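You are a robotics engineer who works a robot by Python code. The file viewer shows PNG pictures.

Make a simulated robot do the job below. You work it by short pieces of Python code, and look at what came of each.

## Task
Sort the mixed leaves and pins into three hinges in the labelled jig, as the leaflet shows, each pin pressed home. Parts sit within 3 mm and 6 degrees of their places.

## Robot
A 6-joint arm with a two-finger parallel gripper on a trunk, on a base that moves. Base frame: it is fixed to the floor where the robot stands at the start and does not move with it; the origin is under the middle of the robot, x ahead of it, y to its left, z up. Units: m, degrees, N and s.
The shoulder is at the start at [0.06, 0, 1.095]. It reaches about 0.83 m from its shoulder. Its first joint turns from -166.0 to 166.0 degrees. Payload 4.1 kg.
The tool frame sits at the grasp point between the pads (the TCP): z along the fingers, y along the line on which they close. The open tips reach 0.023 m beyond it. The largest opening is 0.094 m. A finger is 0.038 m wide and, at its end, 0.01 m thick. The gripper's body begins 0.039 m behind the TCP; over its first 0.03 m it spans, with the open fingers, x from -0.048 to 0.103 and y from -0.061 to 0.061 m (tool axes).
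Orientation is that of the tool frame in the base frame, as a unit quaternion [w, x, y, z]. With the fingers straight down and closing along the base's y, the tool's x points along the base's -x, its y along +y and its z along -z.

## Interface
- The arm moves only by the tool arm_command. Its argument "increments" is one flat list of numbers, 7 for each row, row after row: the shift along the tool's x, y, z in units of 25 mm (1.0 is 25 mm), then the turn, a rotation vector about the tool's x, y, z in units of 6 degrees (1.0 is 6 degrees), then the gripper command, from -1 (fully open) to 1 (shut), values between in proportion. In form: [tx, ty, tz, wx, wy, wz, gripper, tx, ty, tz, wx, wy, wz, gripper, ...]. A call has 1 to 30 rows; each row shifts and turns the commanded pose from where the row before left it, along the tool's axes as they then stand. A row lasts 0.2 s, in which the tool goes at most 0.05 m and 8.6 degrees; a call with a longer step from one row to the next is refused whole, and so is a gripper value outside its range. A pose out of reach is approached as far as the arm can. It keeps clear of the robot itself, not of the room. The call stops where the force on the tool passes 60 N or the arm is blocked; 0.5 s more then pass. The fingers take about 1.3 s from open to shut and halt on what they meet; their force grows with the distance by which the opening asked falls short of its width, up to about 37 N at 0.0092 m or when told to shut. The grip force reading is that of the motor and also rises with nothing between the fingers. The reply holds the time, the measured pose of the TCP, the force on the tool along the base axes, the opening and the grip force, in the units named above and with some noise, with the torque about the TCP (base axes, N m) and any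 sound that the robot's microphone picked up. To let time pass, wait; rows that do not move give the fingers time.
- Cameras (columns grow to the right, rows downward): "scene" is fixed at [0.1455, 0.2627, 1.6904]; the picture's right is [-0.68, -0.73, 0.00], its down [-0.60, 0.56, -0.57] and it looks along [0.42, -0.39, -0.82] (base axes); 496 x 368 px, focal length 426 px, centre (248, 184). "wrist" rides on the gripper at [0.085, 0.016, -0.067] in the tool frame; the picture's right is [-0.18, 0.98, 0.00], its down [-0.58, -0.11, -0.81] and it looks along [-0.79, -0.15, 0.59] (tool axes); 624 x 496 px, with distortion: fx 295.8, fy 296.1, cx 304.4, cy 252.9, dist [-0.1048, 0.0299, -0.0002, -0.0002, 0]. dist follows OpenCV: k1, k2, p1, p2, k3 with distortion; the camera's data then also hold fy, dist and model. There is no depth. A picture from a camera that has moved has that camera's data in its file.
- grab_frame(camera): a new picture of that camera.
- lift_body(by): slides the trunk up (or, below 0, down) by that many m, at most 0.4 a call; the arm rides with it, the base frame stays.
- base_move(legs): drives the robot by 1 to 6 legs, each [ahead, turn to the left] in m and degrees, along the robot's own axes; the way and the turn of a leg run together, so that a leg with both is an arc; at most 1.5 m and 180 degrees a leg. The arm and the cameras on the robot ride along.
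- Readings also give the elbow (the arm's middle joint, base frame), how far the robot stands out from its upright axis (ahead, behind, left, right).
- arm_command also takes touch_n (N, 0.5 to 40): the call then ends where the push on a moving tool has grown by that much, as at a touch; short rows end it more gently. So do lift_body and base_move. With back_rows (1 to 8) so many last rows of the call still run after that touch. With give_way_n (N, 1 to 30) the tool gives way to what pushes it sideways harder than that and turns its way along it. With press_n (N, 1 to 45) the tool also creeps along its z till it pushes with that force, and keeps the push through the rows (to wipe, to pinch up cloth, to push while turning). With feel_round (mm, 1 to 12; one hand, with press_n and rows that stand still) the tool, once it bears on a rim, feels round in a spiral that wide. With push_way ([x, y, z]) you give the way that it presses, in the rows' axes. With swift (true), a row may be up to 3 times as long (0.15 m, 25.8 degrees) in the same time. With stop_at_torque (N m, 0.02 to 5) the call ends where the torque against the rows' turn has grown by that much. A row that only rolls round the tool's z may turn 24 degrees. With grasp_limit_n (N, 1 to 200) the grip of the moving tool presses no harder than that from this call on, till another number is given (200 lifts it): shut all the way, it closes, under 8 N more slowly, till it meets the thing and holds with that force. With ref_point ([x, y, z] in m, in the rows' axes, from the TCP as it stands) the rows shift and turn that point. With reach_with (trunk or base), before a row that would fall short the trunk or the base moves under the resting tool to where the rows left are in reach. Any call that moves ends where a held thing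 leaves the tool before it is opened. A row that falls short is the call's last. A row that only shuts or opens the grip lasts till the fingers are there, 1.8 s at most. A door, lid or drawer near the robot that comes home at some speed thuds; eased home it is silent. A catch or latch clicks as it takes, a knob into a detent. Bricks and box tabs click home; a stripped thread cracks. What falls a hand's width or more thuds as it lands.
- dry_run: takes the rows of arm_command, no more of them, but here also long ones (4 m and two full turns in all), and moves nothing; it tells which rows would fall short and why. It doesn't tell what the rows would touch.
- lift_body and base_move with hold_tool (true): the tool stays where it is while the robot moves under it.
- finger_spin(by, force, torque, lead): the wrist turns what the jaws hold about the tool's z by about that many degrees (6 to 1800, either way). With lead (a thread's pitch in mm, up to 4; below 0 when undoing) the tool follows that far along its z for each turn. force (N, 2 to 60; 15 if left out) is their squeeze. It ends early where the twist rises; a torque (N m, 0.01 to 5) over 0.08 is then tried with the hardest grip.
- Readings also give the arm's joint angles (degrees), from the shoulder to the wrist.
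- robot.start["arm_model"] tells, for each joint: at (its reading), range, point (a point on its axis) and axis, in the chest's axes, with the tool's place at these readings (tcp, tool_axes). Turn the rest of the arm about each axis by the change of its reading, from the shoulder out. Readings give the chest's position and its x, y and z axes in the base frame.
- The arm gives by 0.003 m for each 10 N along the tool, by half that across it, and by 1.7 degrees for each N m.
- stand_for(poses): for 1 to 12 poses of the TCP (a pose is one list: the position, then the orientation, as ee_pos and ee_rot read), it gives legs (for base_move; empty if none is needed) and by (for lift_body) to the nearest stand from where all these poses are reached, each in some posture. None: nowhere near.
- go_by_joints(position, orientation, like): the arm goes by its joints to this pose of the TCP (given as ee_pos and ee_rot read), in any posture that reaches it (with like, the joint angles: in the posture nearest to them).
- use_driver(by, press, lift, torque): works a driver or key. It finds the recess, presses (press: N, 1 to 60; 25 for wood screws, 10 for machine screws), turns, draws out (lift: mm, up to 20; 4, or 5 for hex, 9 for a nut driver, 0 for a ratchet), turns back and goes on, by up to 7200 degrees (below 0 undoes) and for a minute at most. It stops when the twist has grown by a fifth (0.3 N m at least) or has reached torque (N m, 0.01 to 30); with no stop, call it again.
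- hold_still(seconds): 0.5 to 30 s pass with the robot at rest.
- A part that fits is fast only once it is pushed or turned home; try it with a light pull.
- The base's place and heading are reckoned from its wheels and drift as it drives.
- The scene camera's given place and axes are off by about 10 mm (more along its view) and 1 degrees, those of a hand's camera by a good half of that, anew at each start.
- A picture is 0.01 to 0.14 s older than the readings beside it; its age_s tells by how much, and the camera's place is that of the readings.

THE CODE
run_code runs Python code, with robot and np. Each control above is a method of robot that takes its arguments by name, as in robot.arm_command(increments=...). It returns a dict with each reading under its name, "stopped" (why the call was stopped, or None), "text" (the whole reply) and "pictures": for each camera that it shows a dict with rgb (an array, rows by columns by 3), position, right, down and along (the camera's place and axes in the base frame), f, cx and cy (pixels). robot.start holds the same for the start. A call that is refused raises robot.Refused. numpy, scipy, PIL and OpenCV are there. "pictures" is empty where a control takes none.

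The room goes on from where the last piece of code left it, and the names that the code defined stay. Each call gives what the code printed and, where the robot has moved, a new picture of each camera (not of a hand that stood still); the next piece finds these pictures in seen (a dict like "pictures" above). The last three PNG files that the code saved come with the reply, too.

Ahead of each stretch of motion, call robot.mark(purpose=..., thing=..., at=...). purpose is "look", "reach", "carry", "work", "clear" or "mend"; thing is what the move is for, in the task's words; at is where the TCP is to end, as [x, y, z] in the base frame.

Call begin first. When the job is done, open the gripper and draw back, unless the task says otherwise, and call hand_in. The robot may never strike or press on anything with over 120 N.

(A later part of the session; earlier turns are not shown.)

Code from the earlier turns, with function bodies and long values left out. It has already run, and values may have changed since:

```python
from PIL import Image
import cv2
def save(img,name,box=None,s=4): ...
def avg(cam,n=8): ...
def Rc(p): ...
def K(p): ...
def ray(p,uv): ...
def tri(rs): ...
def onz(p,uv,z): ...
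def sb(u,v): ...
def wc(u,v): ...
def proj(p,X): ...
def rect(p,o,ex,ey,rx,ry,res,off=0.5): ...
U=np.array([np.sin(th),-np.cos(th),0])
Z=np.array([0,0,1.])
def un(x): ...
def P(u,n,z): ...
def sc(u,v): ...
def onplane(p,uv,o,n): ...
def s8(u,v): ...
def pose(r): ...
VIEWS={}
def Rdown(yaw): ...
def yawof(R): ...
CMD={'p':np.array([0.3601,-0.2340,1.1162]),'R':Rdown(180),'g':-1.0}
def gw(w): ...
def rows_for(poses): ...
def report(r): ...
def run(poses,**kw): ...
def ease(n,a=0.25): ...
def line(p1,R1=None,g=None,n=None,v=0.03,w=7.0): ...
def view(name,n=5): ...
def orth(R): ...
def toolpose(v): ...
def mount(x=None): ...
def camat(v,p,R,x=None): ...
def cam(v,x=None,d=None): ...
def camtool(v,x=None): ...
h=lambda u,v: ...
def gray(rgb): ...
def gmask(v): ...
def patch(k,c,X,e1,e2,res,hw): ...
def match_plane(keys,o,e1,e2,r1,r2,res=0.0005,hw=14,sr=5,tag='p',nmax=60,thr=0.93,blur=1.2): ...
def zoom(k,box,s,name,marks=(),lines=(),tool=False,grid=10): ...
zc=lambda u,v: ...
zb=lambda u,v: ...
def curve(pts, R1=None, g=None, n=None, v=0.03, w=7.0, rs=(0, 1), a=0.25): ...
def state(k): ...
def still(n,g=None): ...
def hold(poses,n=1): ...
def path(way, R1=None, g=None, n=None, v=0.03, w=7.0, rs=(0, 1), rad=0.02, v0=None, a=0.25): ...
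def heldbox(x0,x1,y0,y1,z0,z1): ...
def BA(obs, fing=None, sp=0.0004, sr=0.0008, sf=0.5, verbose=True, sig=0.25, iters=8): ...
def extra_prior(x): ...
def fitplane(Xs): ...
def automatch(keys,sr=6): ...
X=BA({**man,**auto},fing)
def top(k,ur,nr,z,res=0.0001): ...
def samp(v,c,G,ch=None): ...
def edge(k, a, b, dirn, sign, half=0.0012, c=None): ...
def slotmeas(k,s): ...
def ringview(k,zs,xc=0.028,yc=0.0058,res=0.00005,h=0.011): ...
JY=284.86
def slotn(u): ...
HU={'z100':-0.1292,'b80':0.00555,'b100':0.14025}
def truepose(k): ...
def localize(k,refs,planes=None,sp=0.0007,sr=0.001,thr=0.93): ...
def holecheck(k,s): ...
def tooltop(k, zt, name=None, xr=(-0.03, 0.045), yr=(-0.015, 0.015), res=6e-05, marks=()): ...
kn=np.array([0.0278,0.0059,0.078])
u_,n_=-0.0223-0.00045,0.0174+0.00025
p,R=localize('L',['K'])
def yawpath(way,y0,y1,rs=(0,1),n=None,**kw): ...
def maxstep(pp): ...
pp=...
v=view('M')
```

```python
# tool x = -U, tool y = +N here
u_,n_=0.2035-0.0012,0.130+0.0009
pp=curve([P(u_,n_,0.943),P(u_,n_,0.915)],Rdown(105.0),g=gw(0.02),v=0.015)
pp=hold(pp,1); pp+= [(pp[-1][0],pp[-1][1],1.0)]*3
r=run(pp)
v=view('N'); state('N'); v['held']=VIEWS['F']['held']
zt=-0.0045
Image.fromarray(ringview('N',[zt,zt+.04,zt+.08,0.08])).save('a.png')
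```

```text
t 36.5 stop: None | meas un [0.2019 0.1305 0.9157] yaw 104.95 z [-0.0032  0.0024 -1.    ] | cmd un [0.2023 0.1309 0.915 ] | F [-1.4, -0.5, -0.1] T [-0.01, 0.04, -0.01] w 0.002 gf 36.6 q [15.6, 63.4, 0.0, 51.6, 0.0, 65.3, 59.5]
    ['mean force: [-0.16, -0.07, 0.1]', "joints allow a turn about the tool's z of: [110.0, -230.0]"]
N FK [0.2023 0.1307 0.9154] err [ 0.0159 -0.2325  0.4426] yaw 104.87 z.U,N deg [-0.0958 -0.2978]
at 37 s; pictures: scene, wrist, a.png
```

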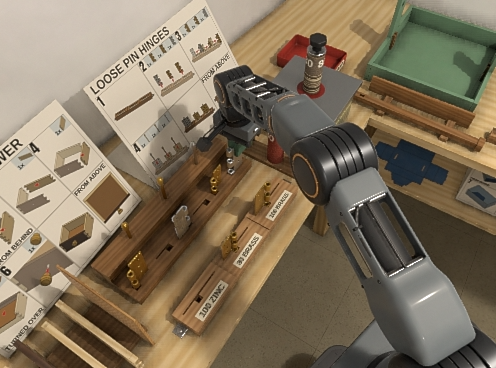

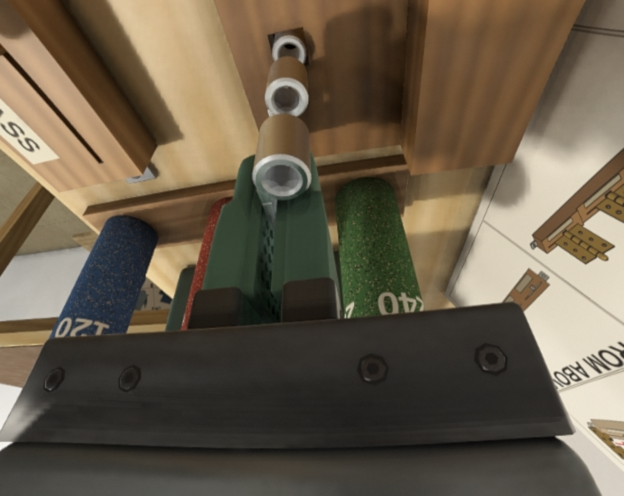

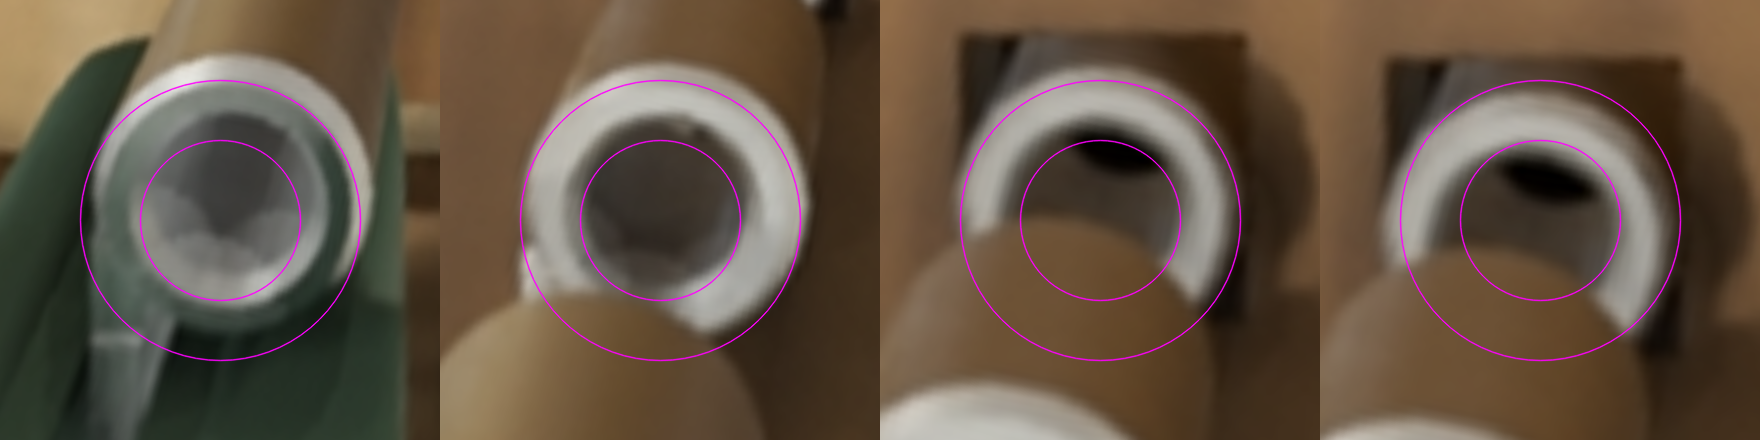

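```python
kn=np.array([0.0286,0.0056,0.0955])
ut=HU['z100']-kn[0]; nt=slotn(ut)-0.0003
def timed(way,n,y0,y1,k0,k1,**kw):
    pp=path(way,n=n,**kw); m=k1-k0; s=np.r_[np.zeros(k0),ease(m,0.1),np.ones(n-k1)]
    return [(p,Rdown(y0+(y1-y0)*a),g) for (p,_,g),a in zip(pp,s)]
pp=timed([P(0.2023,0.1309,0.962),P(0.185,0.083,0.962),P(-0.125,0.080,0.96),P(ut,nt,0.953),P(ut,nt,0.937)],30,105.0,JY,4,28,rad=0.015,a=0.2)
print(maxstep(pp)); print(robot.dry_run(increments=rows_for(pp))['text'])
for q in pp: print(un(q[0]),round(yawof(q[1])))
```

```text
(np.float64(18.520938280708403), np.float64(8.077829296208979), 30)
every row is in reach
[0.2023 0.1309 0.9194] 105
[0.2023 0.1309 0.927 ] 105
[0.2023 0.1309 0.9376] 105
[0.2021 0.1303 0.9512] 105
[0.1978 0.1184 0.9608] 108
[0.1915 0.101  0.962 ] 114
[0.1803 0.0871 0.962 ] 122
[0.1623 0.083  0.9619] 131
[0.1438 0.0826 0.9617] 139
[0.1253 0.0824 0.9616] 147
[0.1068 0.0822 0.9615] 155
[0.0883 0.0821 0.9614] 163
[0.0697 0.0819 0.9613] 171
[0.0512 0.0817 0.9611] 179
[0.0327 0.0815 0.961 ] 187
[0.0142 0.0813 0.9609] 195
[-0.0043  0.0812  0.9608] 203
[-0.0229  0.081   0.9607] 211
[-0.0414  0.0808  0.9605] 219
[-0.0599  0.0806  0.9604] 227
[-0.0784  0.0805  0.9603] 236
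[-0.0969  0.0803  0.9602] 244
[-0.1153  0.0792  0.96  ] 252
[-0.1297  0.068   0.9587] 260
[-0.1395  0.0525  0.9569] 268
[-0.1472  0.0379  0.9553] 276
[-0.1534  0.0261  0.9536] 282
[-0.1574  0.0185  0.9484] 285
[-0.1578  0.0177  0.9412] 285
[-0.1578  0.0177  0.937 ] 285
at 37 s; pictures: scene, wrist
```

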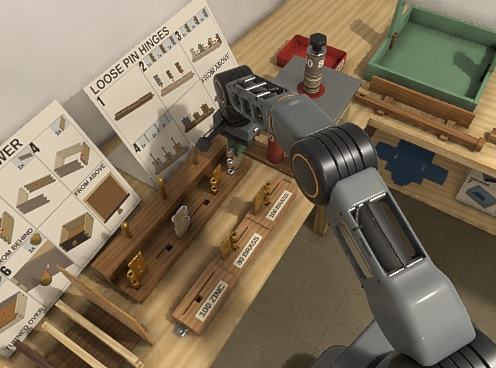

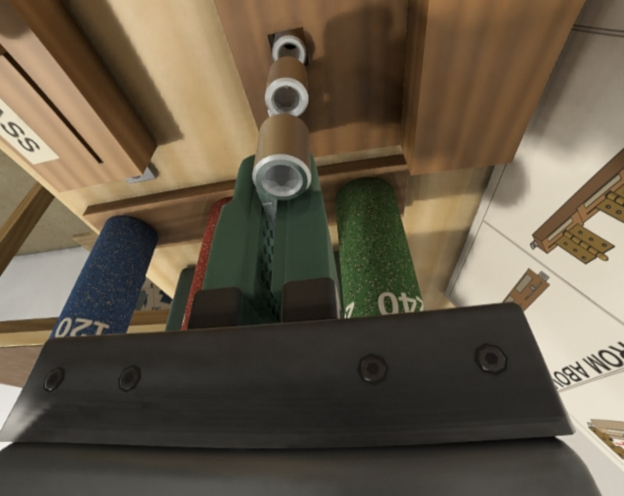

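```python
robot.mark(purpose='carry',thing='100 zinc three-knuckle leaf',at=P(ut,nt,0.915).tolist())
r=run(pp)
v=view('O'); state('O'); v['held']=VIEWS['F']['held']
p,R=localize('O',['I','C','E'],thr=0.9)
print('knuckle',un(p+R@kn)*1e3,'target',HU['z100']*1e3,(slotn(HU['z100'])-0.00577)*1e3,'plate end',un(p+R@np.array([-0.014,0,0.0955]))*1e3,slotn(-0.17))
holecheck('O','z100')
zt=-0.0045
Image.fromarray(ringview('O',[zt,zt+.04,zt+.08,zt+0.1])).save('a.png')
zoom('O',(220,0,420,200),5,'b.png');
```

```text
t 43.0 stop: None | meas un [-0.1565  0.0177  0.9382] yaw 284.79 z [ 0.0012  0.0016 -1.    ] | cmd un [-0.1578  0.0177  0.937 ] | F [0.2, 0.1, -0.7] T [0.01, -0.02, -0.02] w 0.002 gf 37.0 q [-21.3, 27.8, 0.0, 113.1, 0.1, 39.0, -83.5]
    ["joints allow a turn about the tool's z of: [250.0, -90.0]"]
O FK [-0.1572  0.0177  0.939 ] err [0.5926 0.0006 2.039 ] yaw 284.71 z.U,N deg [-0.1132  0.2512]
O loc n=20 med 0.21 TCP [-156.1563   17.7575  937.2051] vs cmd [1.6437 0.013  0.2051] yaw 284.66 lean U,N [-0.1033  0.254 ]
knuckle [-127.7624   12.4107  841.6291] target -129.20000000000002 12.203 plate end [-170.3282   18.2641  841.7318] 0.018075
edge offsets mm: uR -0.03 nF -0.40 slot back -0.14 front -0.38
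at 43 s; pictures: scene, wrist, a.png, b.png
```

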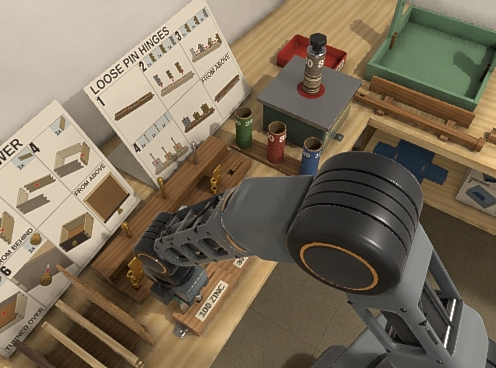

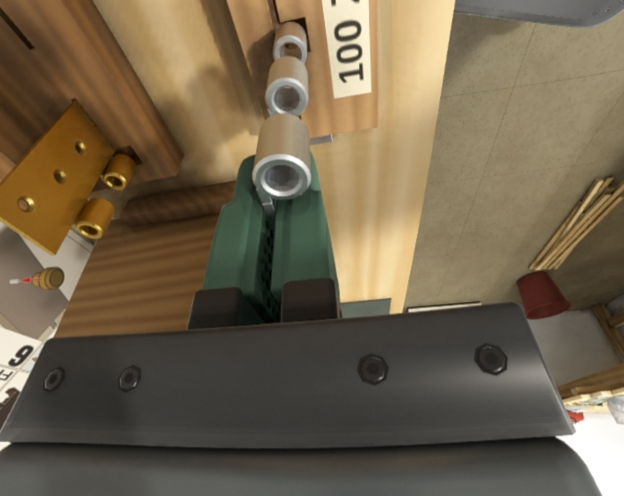

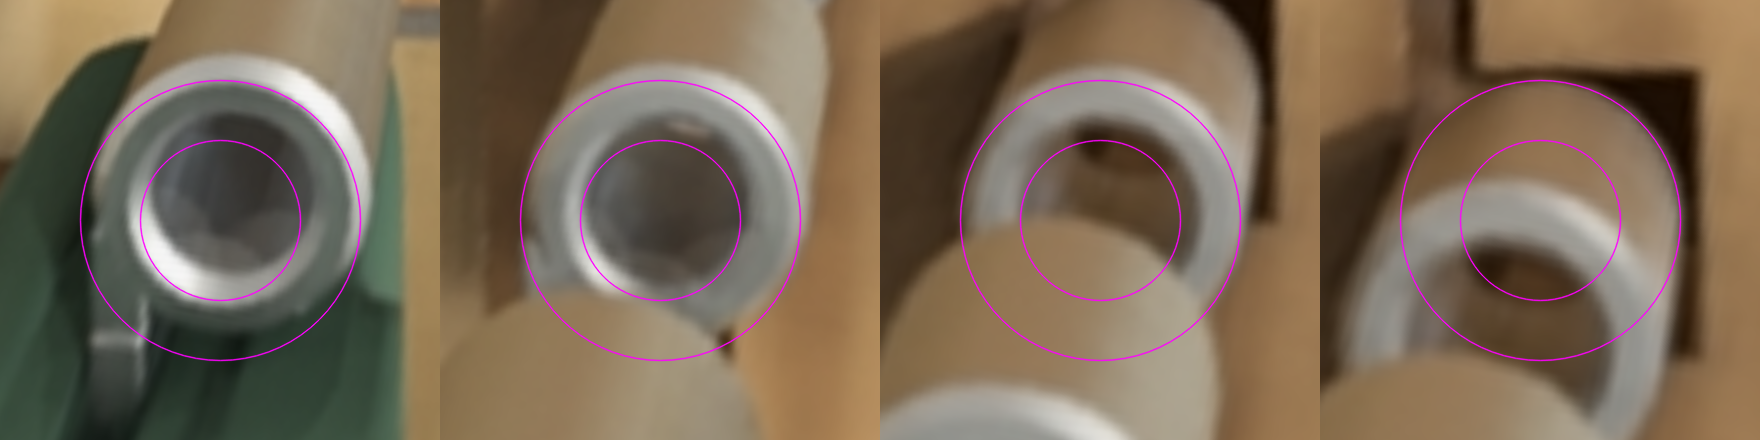

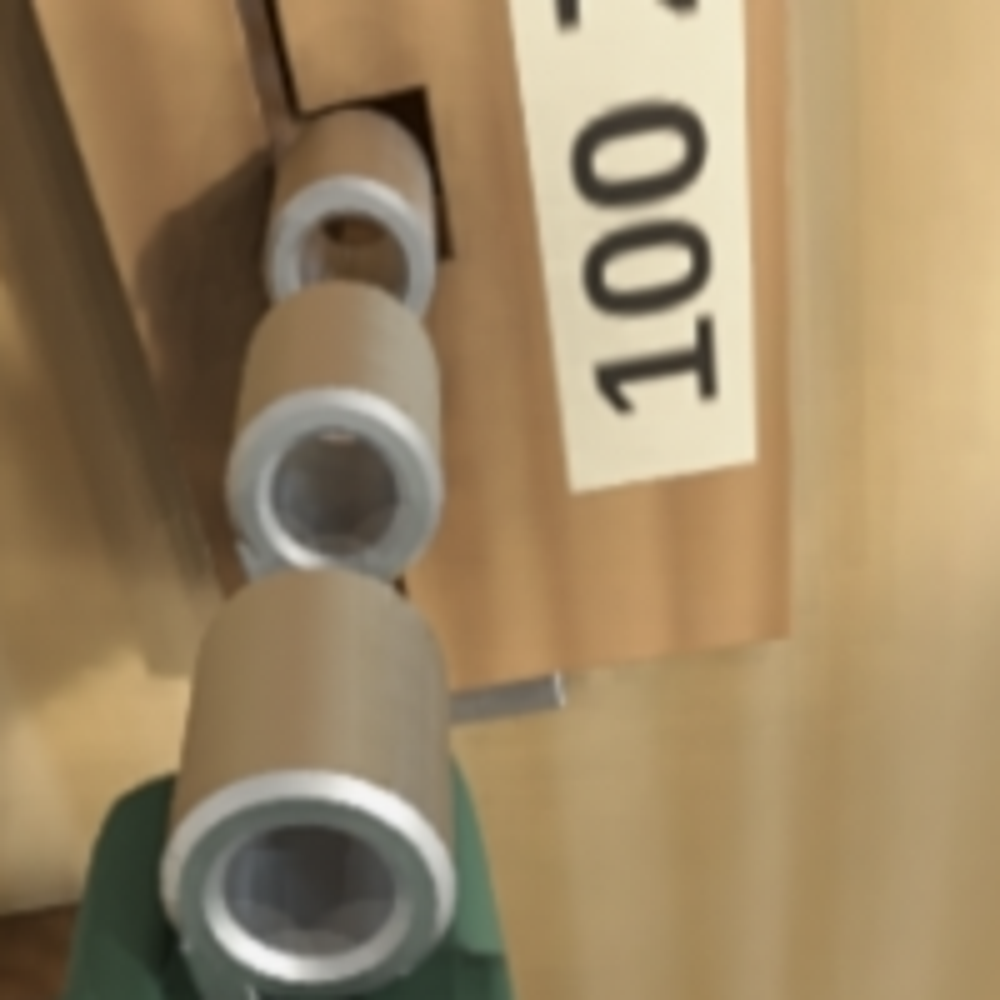

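```python
kn=np.array([0.0286,0.0059,0.0955])
def chk(k,s,refs,kn,xe):
    v=view(k); v['held']=heldbox(-.02,.037,-.003,.015,-.008,kn[2]+.002)
    p,R=localize(k,refs,thr=0.9)
    print('knuckle',un(p+R@kn)*1e3,'target',HU[s]*1e3,(slotn(HU[s])-0.00577)*1e3,'plate end',un(p+R@np.array([xe,0,kn[2]]))*1e3,slotn(HU[s]-0.04)*1e3)
    holecheck(k,s); return p,R
r=run(hold([(P(ut-0.001,nt-0.0002,0.9352),Rdown(JY+0.1),1.0)],2))
p,R=chk('O2','z100',['O'],kn,-0.014)
```

```text
t 43.7 stop: None | meas un [-0.157  0.017  0.937] yaw 284.70 z [ 0.0012  0.0016 -1.    ] | cmd un [-0.1588  0.0175  0.9352] | F [0.0, 0.6, -0.5] T [0.0, 0.01, -0.04] w 0.002 gf 36.5 q [-21.4, 27.9, 0.0, 113.2, 0.1, 38.8, -83.4]
    ['mean force: [0.15, -0.18, -1.82]', "joints allow a turn about the tool's z of: [250.0, -90.0]"]
O2 loc n=9 med 0.06 TCP [-157.1205   17.4021  935.9038] vs cmd [ 1.6795 -0.1424  0.7038] yaw 284.69 lean U,N [-0.1548  0.2424]
knuckle [-128.8107   11.7534  840.3022] target -129.20000000000002 12.203 plate end [-171.3783   17.881   840.4432] 18.073
edge offsets mm: uR -0.15 nF -0.36 slot back -0.17 front -0.31
at 44 s; pictures: scene, wrist
```

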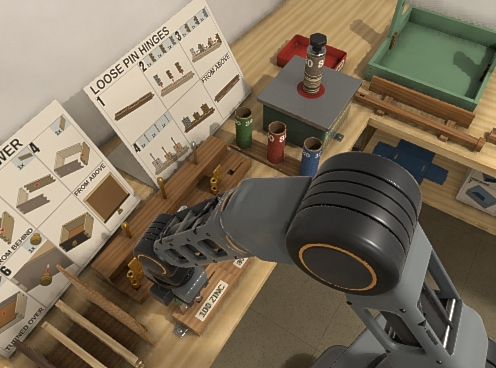

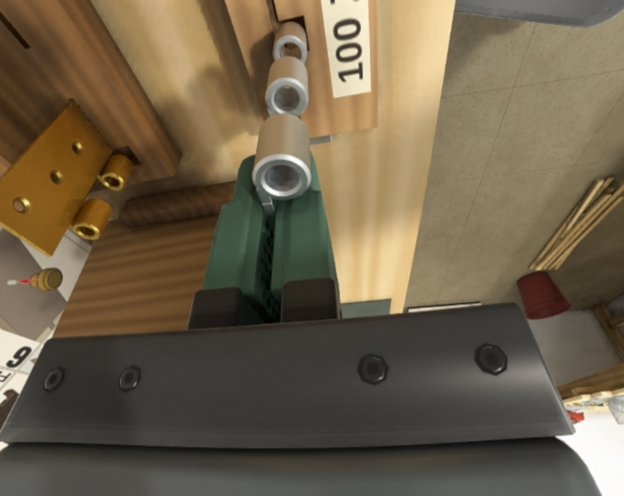

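```python
u_,n_=ut-0.00145,nt-0.00015
pp=[(P(u_,n_,z),Rdown(JY+0.25),1.0) for z in (0.9342,0.933,0.931,0.9285,0.925,0.921,0.9175,0.9155,0.9142,0.9132)]
r=run(pp,touch_n=4)
v=view('Q'); v['held']=VIEWS['F']['held']
p,R=localize('Q',['O2']); print('knuckle',un(p+R@kn)*1e3)
zoom('Q',(220,0,420,200),4,'a.png');
```

```text
t 45.0 stop: stopped in row 4: the force on the tool changed by as much as was asked; the commanded pose now lies on the row's line, as far along as the tool got | meas un [-0.159   0.017   0.9352] yaw 285.27 z [ 0.0016 -0.0012 -1.    ] | cmd un [-0.1593  0.0176  0.9132] | F [0.6, 0.5, 1.0] T [-0.05, -0.01, -0.01] w 0.002 gf 37.3 q [-21.7, 28.3, 0.0, 113.1, 0.0, 38.5, -83.6]
    ["joints allow a turn about the tool's z of: [250.0, -90.0]", "stopped in row 4: the force on the tool changed by as much as was asked; the commanded pose now lies on the row's line, as far along as the tool got"]
Q loc n=8 med 0.04 TCP [-158.8625   17.5192  934.1058] vs cmd [ 0.3875 -0.0753 20.9058] yaw 285.20 lean U,N [-0.0437  0.2679]
knuckle [-130.3146   12.1673  838.5579]
at 45 s; pictures: scene, wrist, a.png
```

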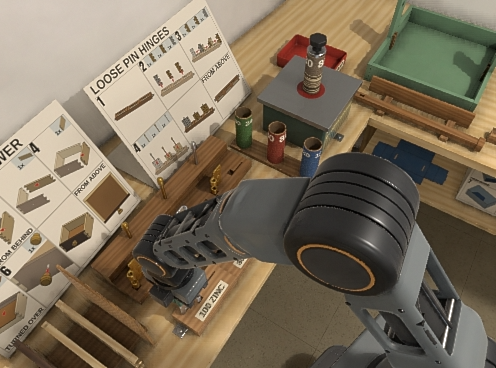

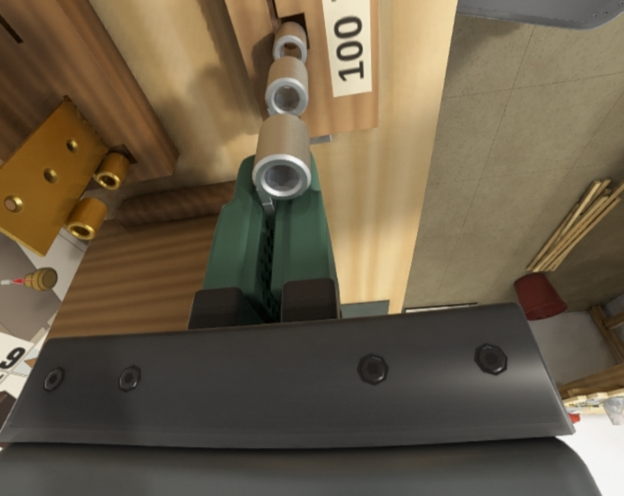

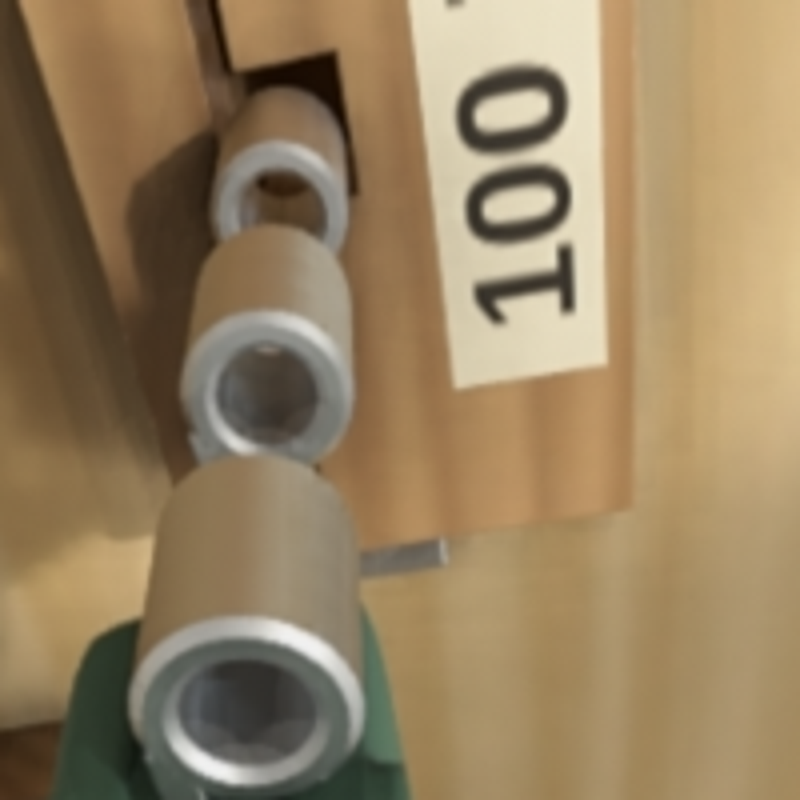

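```python
CMD['p'][2]=0.9335
pp=[(P(u_+d,n_,0.9335),CMD['R'],1.0) for d in (0.0004,0.0008,0.0011,0.0014,0.0014,0.0014)]
r=run(pp,press_n=3)
v=view('Q2'); v['held']=VIEWS['F']['held']
kn=np.array([0.0283,0.0059,0.0965])
p,R=localize('Q2',['O2']); print('knuckle',un(p+R@kn)*1e3)
zoom('Q2',(220,0,420,200),4,'a.png');
```

```text
t 46.4 stop: None | meas un [-0.1584  0.0172  0.9311] yaw 285.21 z [ 0.0012  0.0016 -1.    ] | cmd un [-0.1578  0.0176  0.9335] | F [0.1, -0.2, -1.9] T [0.0, 0.01, 0.03] w 0.002 gf 36.8 q [-21.5, 28.8, 0.0, 113.2, 0.1, 37.9, -83.8]
    ['mean force: [0.24, -0.01, -1.45]', "joints allow a turn about the tool's z of: [250.0, -90.0]"]
Q2 loc n=8 med 0.05 TCP [-157.6386   17.5395  930.1218] vs cmd [ 0.2114 -0.055  -3.3782] yaw 285.22 lean U,N [-0.0897  0.1005]
knuckle [-129.4675   11.9161  833.5676]
at 46 s; pictures: scene, wrist, a.png
```

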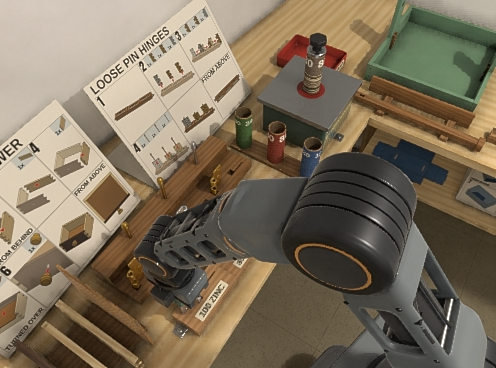

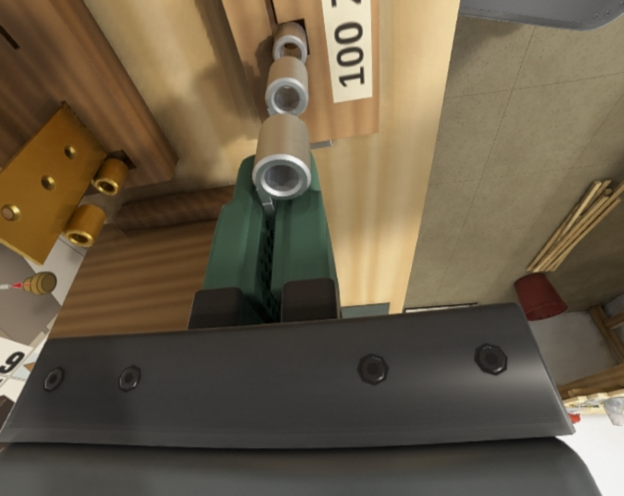

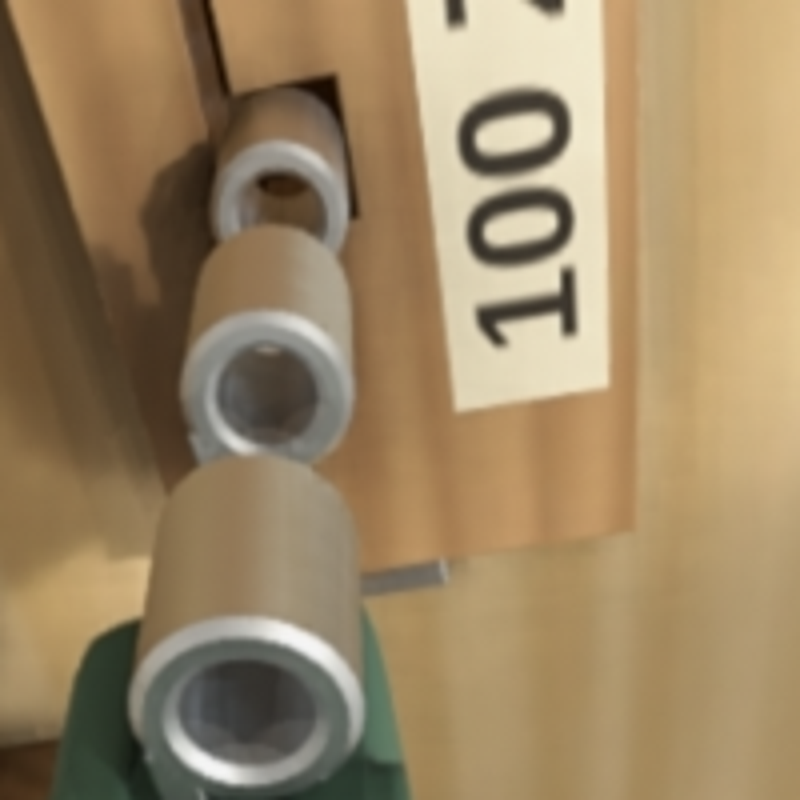

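```python
CMD['p'][2]=0.9298
u_=un(CMD['p'])[0]
pp=[(P(u_,n_,z),CMD['R'],1.0) for z in (0.927,0.9235,0.920,0.9175,0.916,0.915,0.914,0.913)]
r=run(pp,touch_n=4)
v=view('Q3'); v['held']=VIEWS['F']['held']
p,R=localize('Q3',['O2','I']); print('knuckle',un(p+R@kn)*1e3)
zoom('Q3',(220,0,420,200),4,'a.png');
```

```text
t 48.6 stop: stopped in row 8: the force on the tool changed by as much as was asked; the commanded pose now lies on the row's line, as far along as the tool got | meas un [-0.1572  0.018   0.917 ] yaw 285.21 z [ 0.0016 -0.0012 -1.    ] | cmd un [-0.1578  0.0176  0.913 ] | F [0.4, 0.2, 0.9] T [-0.01, 0.03, 0.0] w 0.002 gf 37.8 q [-21.4, 30.8, 0.0, 113.2, 0.0, 35.9, -83.8]
    ["joints allow a turn about the tool's z of: [250.0, -90.0]", "stopped in row 8: the force on the tool changed by as much as was asked; the commanded pose now lies on the row's line, as far along as the tool got"]
Q3 loc n=16 med 0.09 TCP [-156.9524   17.6445  914.768 ] vs cmd [0.8976 0.05   1.768 ] yaw 285.22 lean U,N [-0.044   0.1555]
knuckle [-128.7036   12.1175  818.2309]
at 49 s; pictures: scene, wrist, a.png
```

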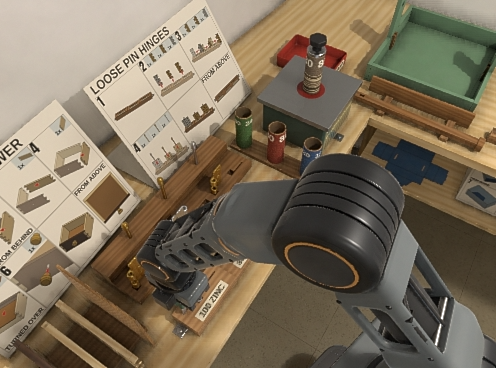

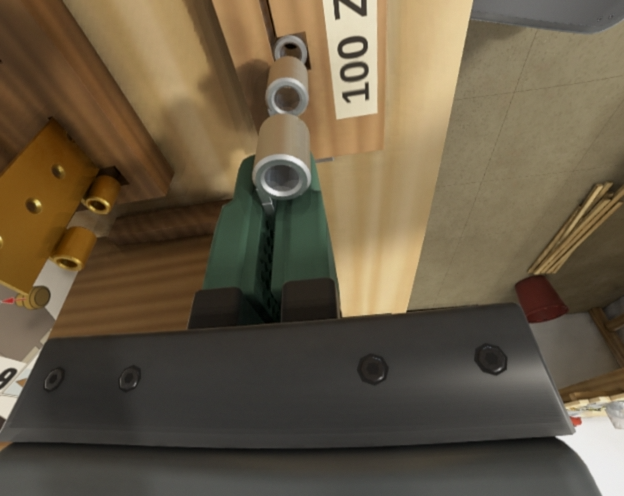

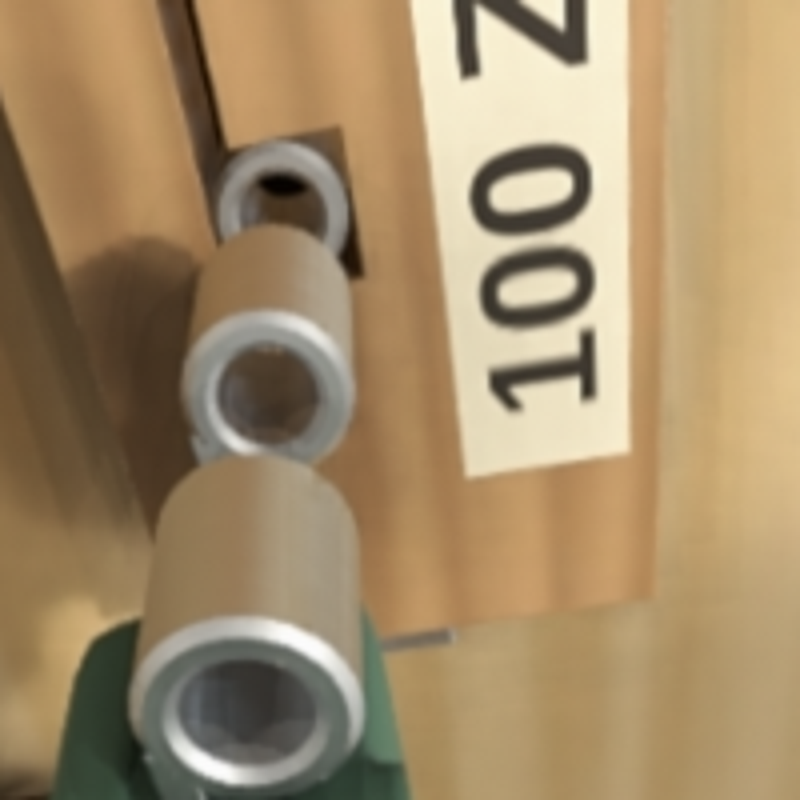

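```python
CMD['p'][2]=0.9145
def front(k,n,ur,zr,res=0.0002,flip=False):
    im=rect(cam(k),P(0,n,0),U,-Z,ur,(-zr[1],-zr[0]),res).copy()
    for u in np.arange(np.ceil(ur[0]*100)/100,ur[1],0.01):
        x=int((u-ur[0])/res); cv2.line(im,(x,0),(x,8),(0,255,255),1); cv2.putText(im,'%d'%round(u*1e3),(x-12,20),0,0.35,(0,255,255),1)
    for z in np.arange(np.ceil(zr[0]*100)/100,zr[1],0.01):
        y=int((zr[1]-z)/res); cv2.line(im,(0,y),(8,y),(0,255,255),1); cv2.putText(im,'%d'%round(z*1e3),(10,y+4),0,0.35,(0,255,255),1)
    return im
Image.fromarray(np.hstack([front(k,0.1412,(-0.2,-0.12),(0.82,0.935)) for k in('O','Q3','A','B')])).save('a.png')
Image.fromarray(np.hstack([front(k,0.1398,(0.09,0.17),(0.82,0.935)) for k in('F','G','H','B')])).save('b.png')
Image.fromarray(np.hstack([front(k,0.129,(-0.055,0.025),(0.82,0.935)) for k in('K','L','A','start')])).save('c.png')
```

```text
at 49 s; pictures: a.png, b.png, c.png
```

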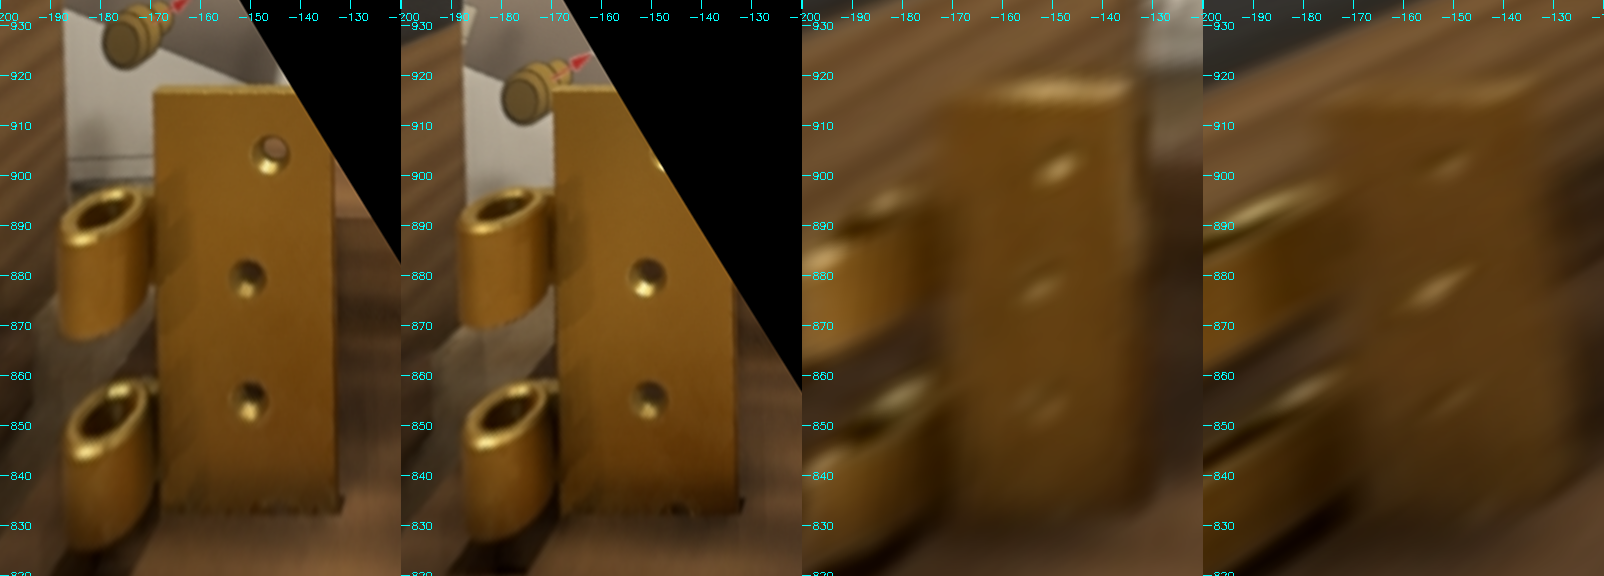

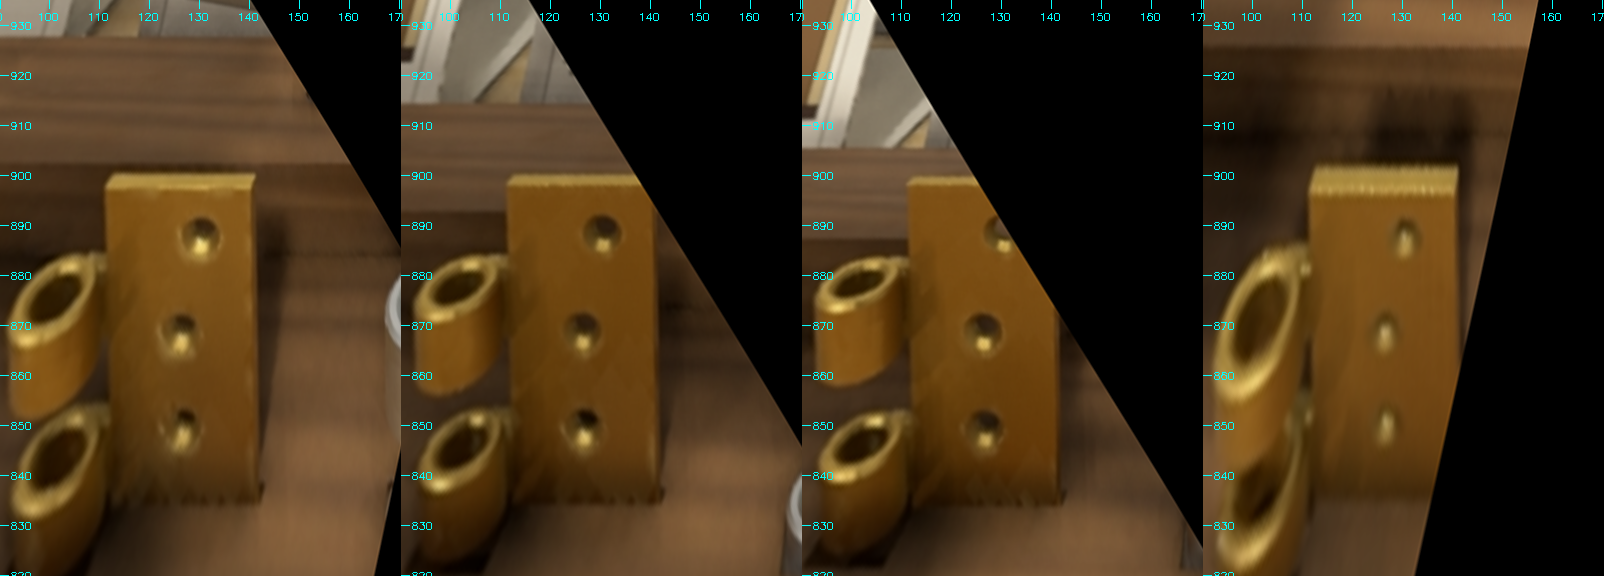

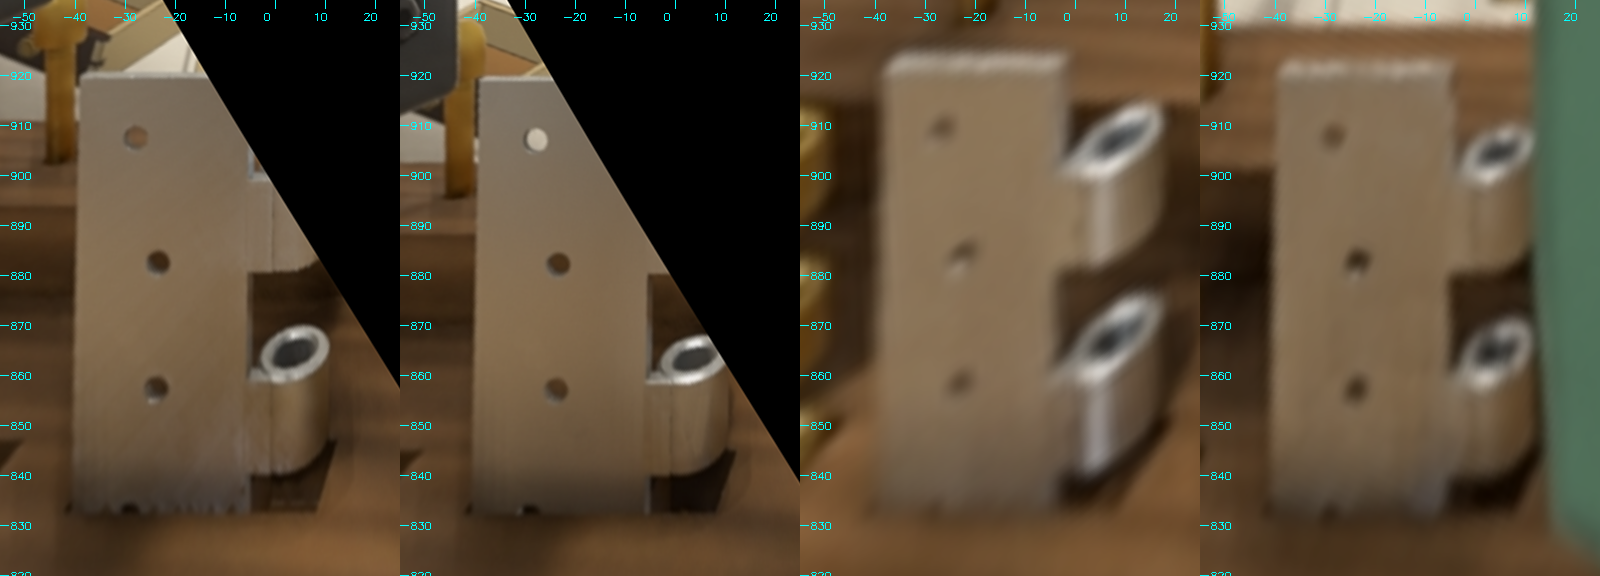

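```python
robot.mark(purpose='clear',thing='100 zinc three-knuckle leaf',at=P(-0.158,0.0176,0.955).tolist())
r=run(still(1,gw(0.028)))
robot.mark(purpose='reach',thing='100 brass two-knuckle leaf',at=P(-0.146,0.1418,0.915).tolist())
pp=path([P(u_,n_,0.965),P(-0.146,0.1418,0.965),P(-0.146,0.1418,0.915)],Rdown(284.9),v=0.028,rad=0.016,a=0.3)
r=run(hold(pp,1))
v=view('R'); state('R'); p,R=localize('R',['I','J'],thr=0.88)
save(v['rgb'],'a.png',(150,0,450,330),4)
tooltop('R',-0.0045,'b.png',xr=(-0.04,0.03));
```

```text
t 49.5 stop: None | meas un [-0.1573  0.018   0.9169] yaw 285.21 z [ 0.0016 -0.0012 -1.    ] | cmd un [-0.1578  0.0176  0.9145] | F [-0.5, -0.5, -0.9] T [-0.04, 0.0, 0.01] w 0.0283 gf 0.1 q [-21.4, 30.8, 0.0, 113.2, 0.0, 35.9, -83.8]
    ['mean force: [0.03, 0.2, 0.4]', "joints allow a turn about the tool's z of: [250.0, -90.0]"]
t 51.9 stop: None | meas un [-0.146   0.1415  0.9171] yaw 284.54 z [-0.0028 -0.0004 -1.    ] | cmd un [-0.146   0.1418  0.915 ] | F [0.2, 0.1, 1.3] T [-0.04, 0.0, -0.04] w 0.0283 gf 0.1 q [-18.8, 48.1, 0.0, 80.8, 0.0, 51.3, -85.9]
    ["joints allow a turn about the tool's z of: [250.0, -80.0]"]
R FK [-0.1477  0.1419  0.9159] err [-1.7432  0.0942  0.9101] yaw 284.74 z.U,N deg [-0.0273 -0.1072]
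Traceback (most recent call last):
  File "code35", line 7, in <module>
    v=view('R'); state('R'); p,R=localize('R',['I','J'],thr=0.88)
                                 ~~~~~~~~^^^^^^^^^^^^^^^^^^^^^^^^
  File "code17", line 19, in localize
    s=least_squares(f,v['d'],loss='soft_l1',x_scale=1e-3); v['d']=s.x
  File "code17", line 18, in <lambda>
    f=lambda d:np.r_[((proj(cam(k,None,d),Xs)-uv)/0.2).ravel(),d[:3]/sp,d[3:]/sr]
                       ~~~~^^^^^^^^^^^^^^^^^^
  File "code5", line 8, in proj
    return out.reshape(*sh,2)
           ~~~~~~~~~~~^^^^^^^
ValueError: cannot reshape array of size 0 into shape (2,)
at 52 s; pictures: scene, wrist
```

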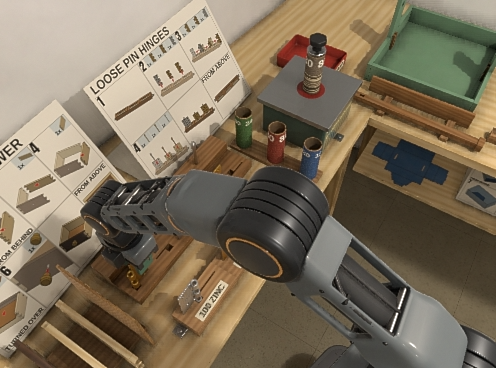

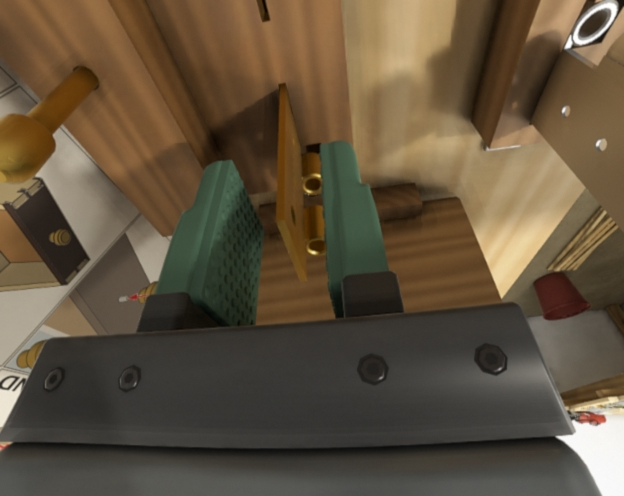

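```python
save(v['rgb'],'a.png',(230,0,370,300),5)
Image.fromarray(np.vstack([tooltop('R',-0.004,None,xr=(-0.04,0.045)),tooltop('R',0.9155-0.8335,None,xr=(-0.04,0.045))])).save('b.png')
```

```text
at 52 s; pictures: a.png, b.png
```

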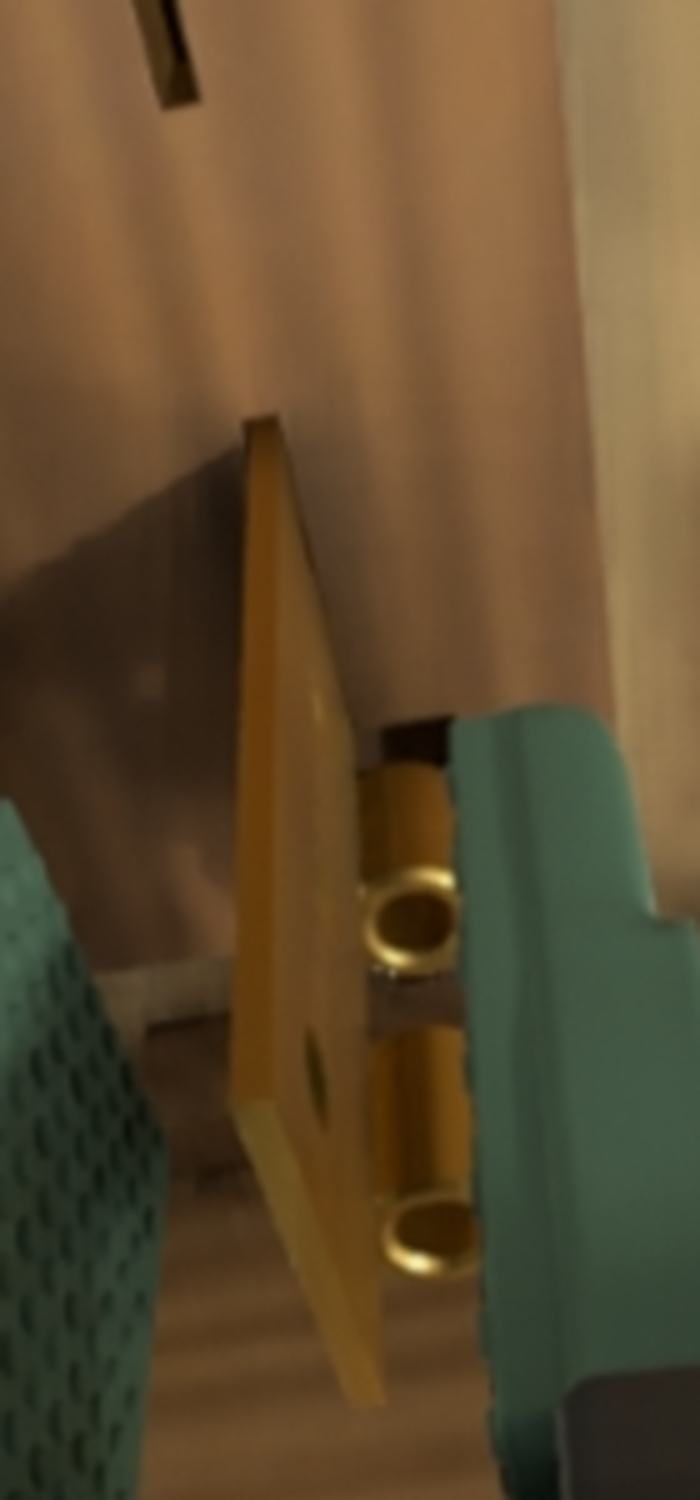

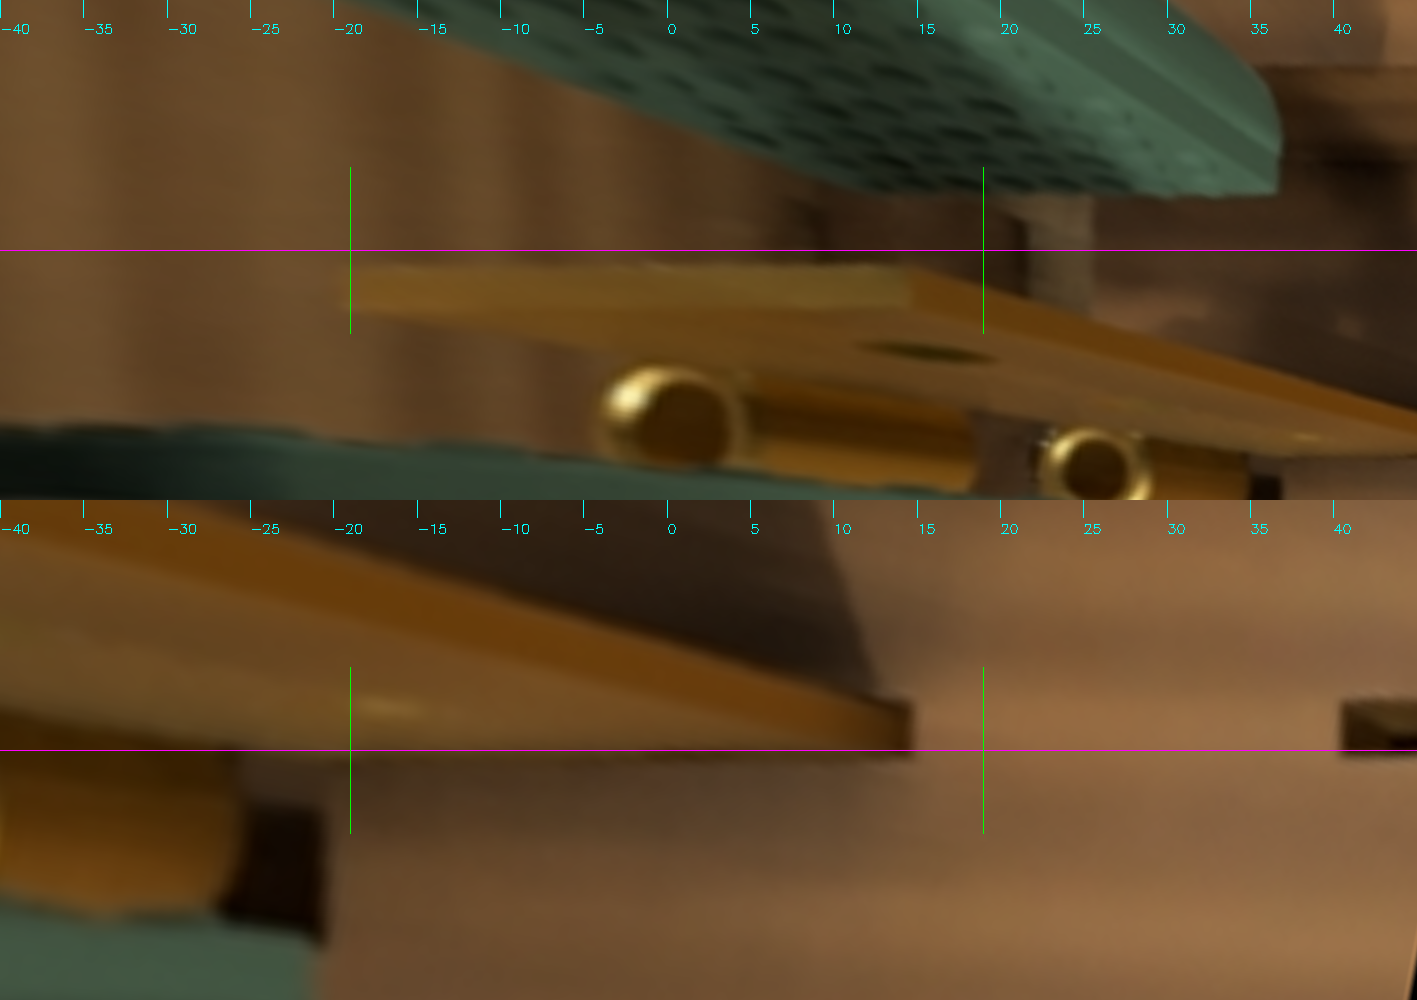

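```python
q=P(-0.1453,0.1429,0.915)
r=run([(q,Rdown(285.0),gw(0.02))]+[(q,Rdown(285.0),1.0)]*3)
v=view('S'); state('S')
save(v['rgb'],'a.png',(230,0,370,300),4)
Image.fromarray(np.vstack([tooltop('S',0.9155-0.8335,None,xr=(-0.04,0.045))])).save('b.png')
```

```text
t 53.2 stop: None | meas un [-0.1457  0.1424  0.9162] yaw 285.44 z [-0.0028 -0.0004 -1.    ] | cmd un [-0.1453  0.1429  0.915 ] | F [-0.3, 0.2, 0.3] T [0.01, 0.0, -0.03] w 0.0024 gf 37.2 q [-18.7, 48.3, 0.0, 80.5, 0.0, 51.3, -86.5]
    ['mean force: [-0.11, -0.11, 0.1]', "joints allow a turn about the tool's z of: [250.0, -80.0]"]
S FK [-0.1449  0.1417  0.9162] err [ 0.3562 -1.1885  1.2375] yaw 285.19 z.U,N deg [-0.1049 -0.065 ]
at 53 s; pictures: scene, wrist, a.png, b.png
```

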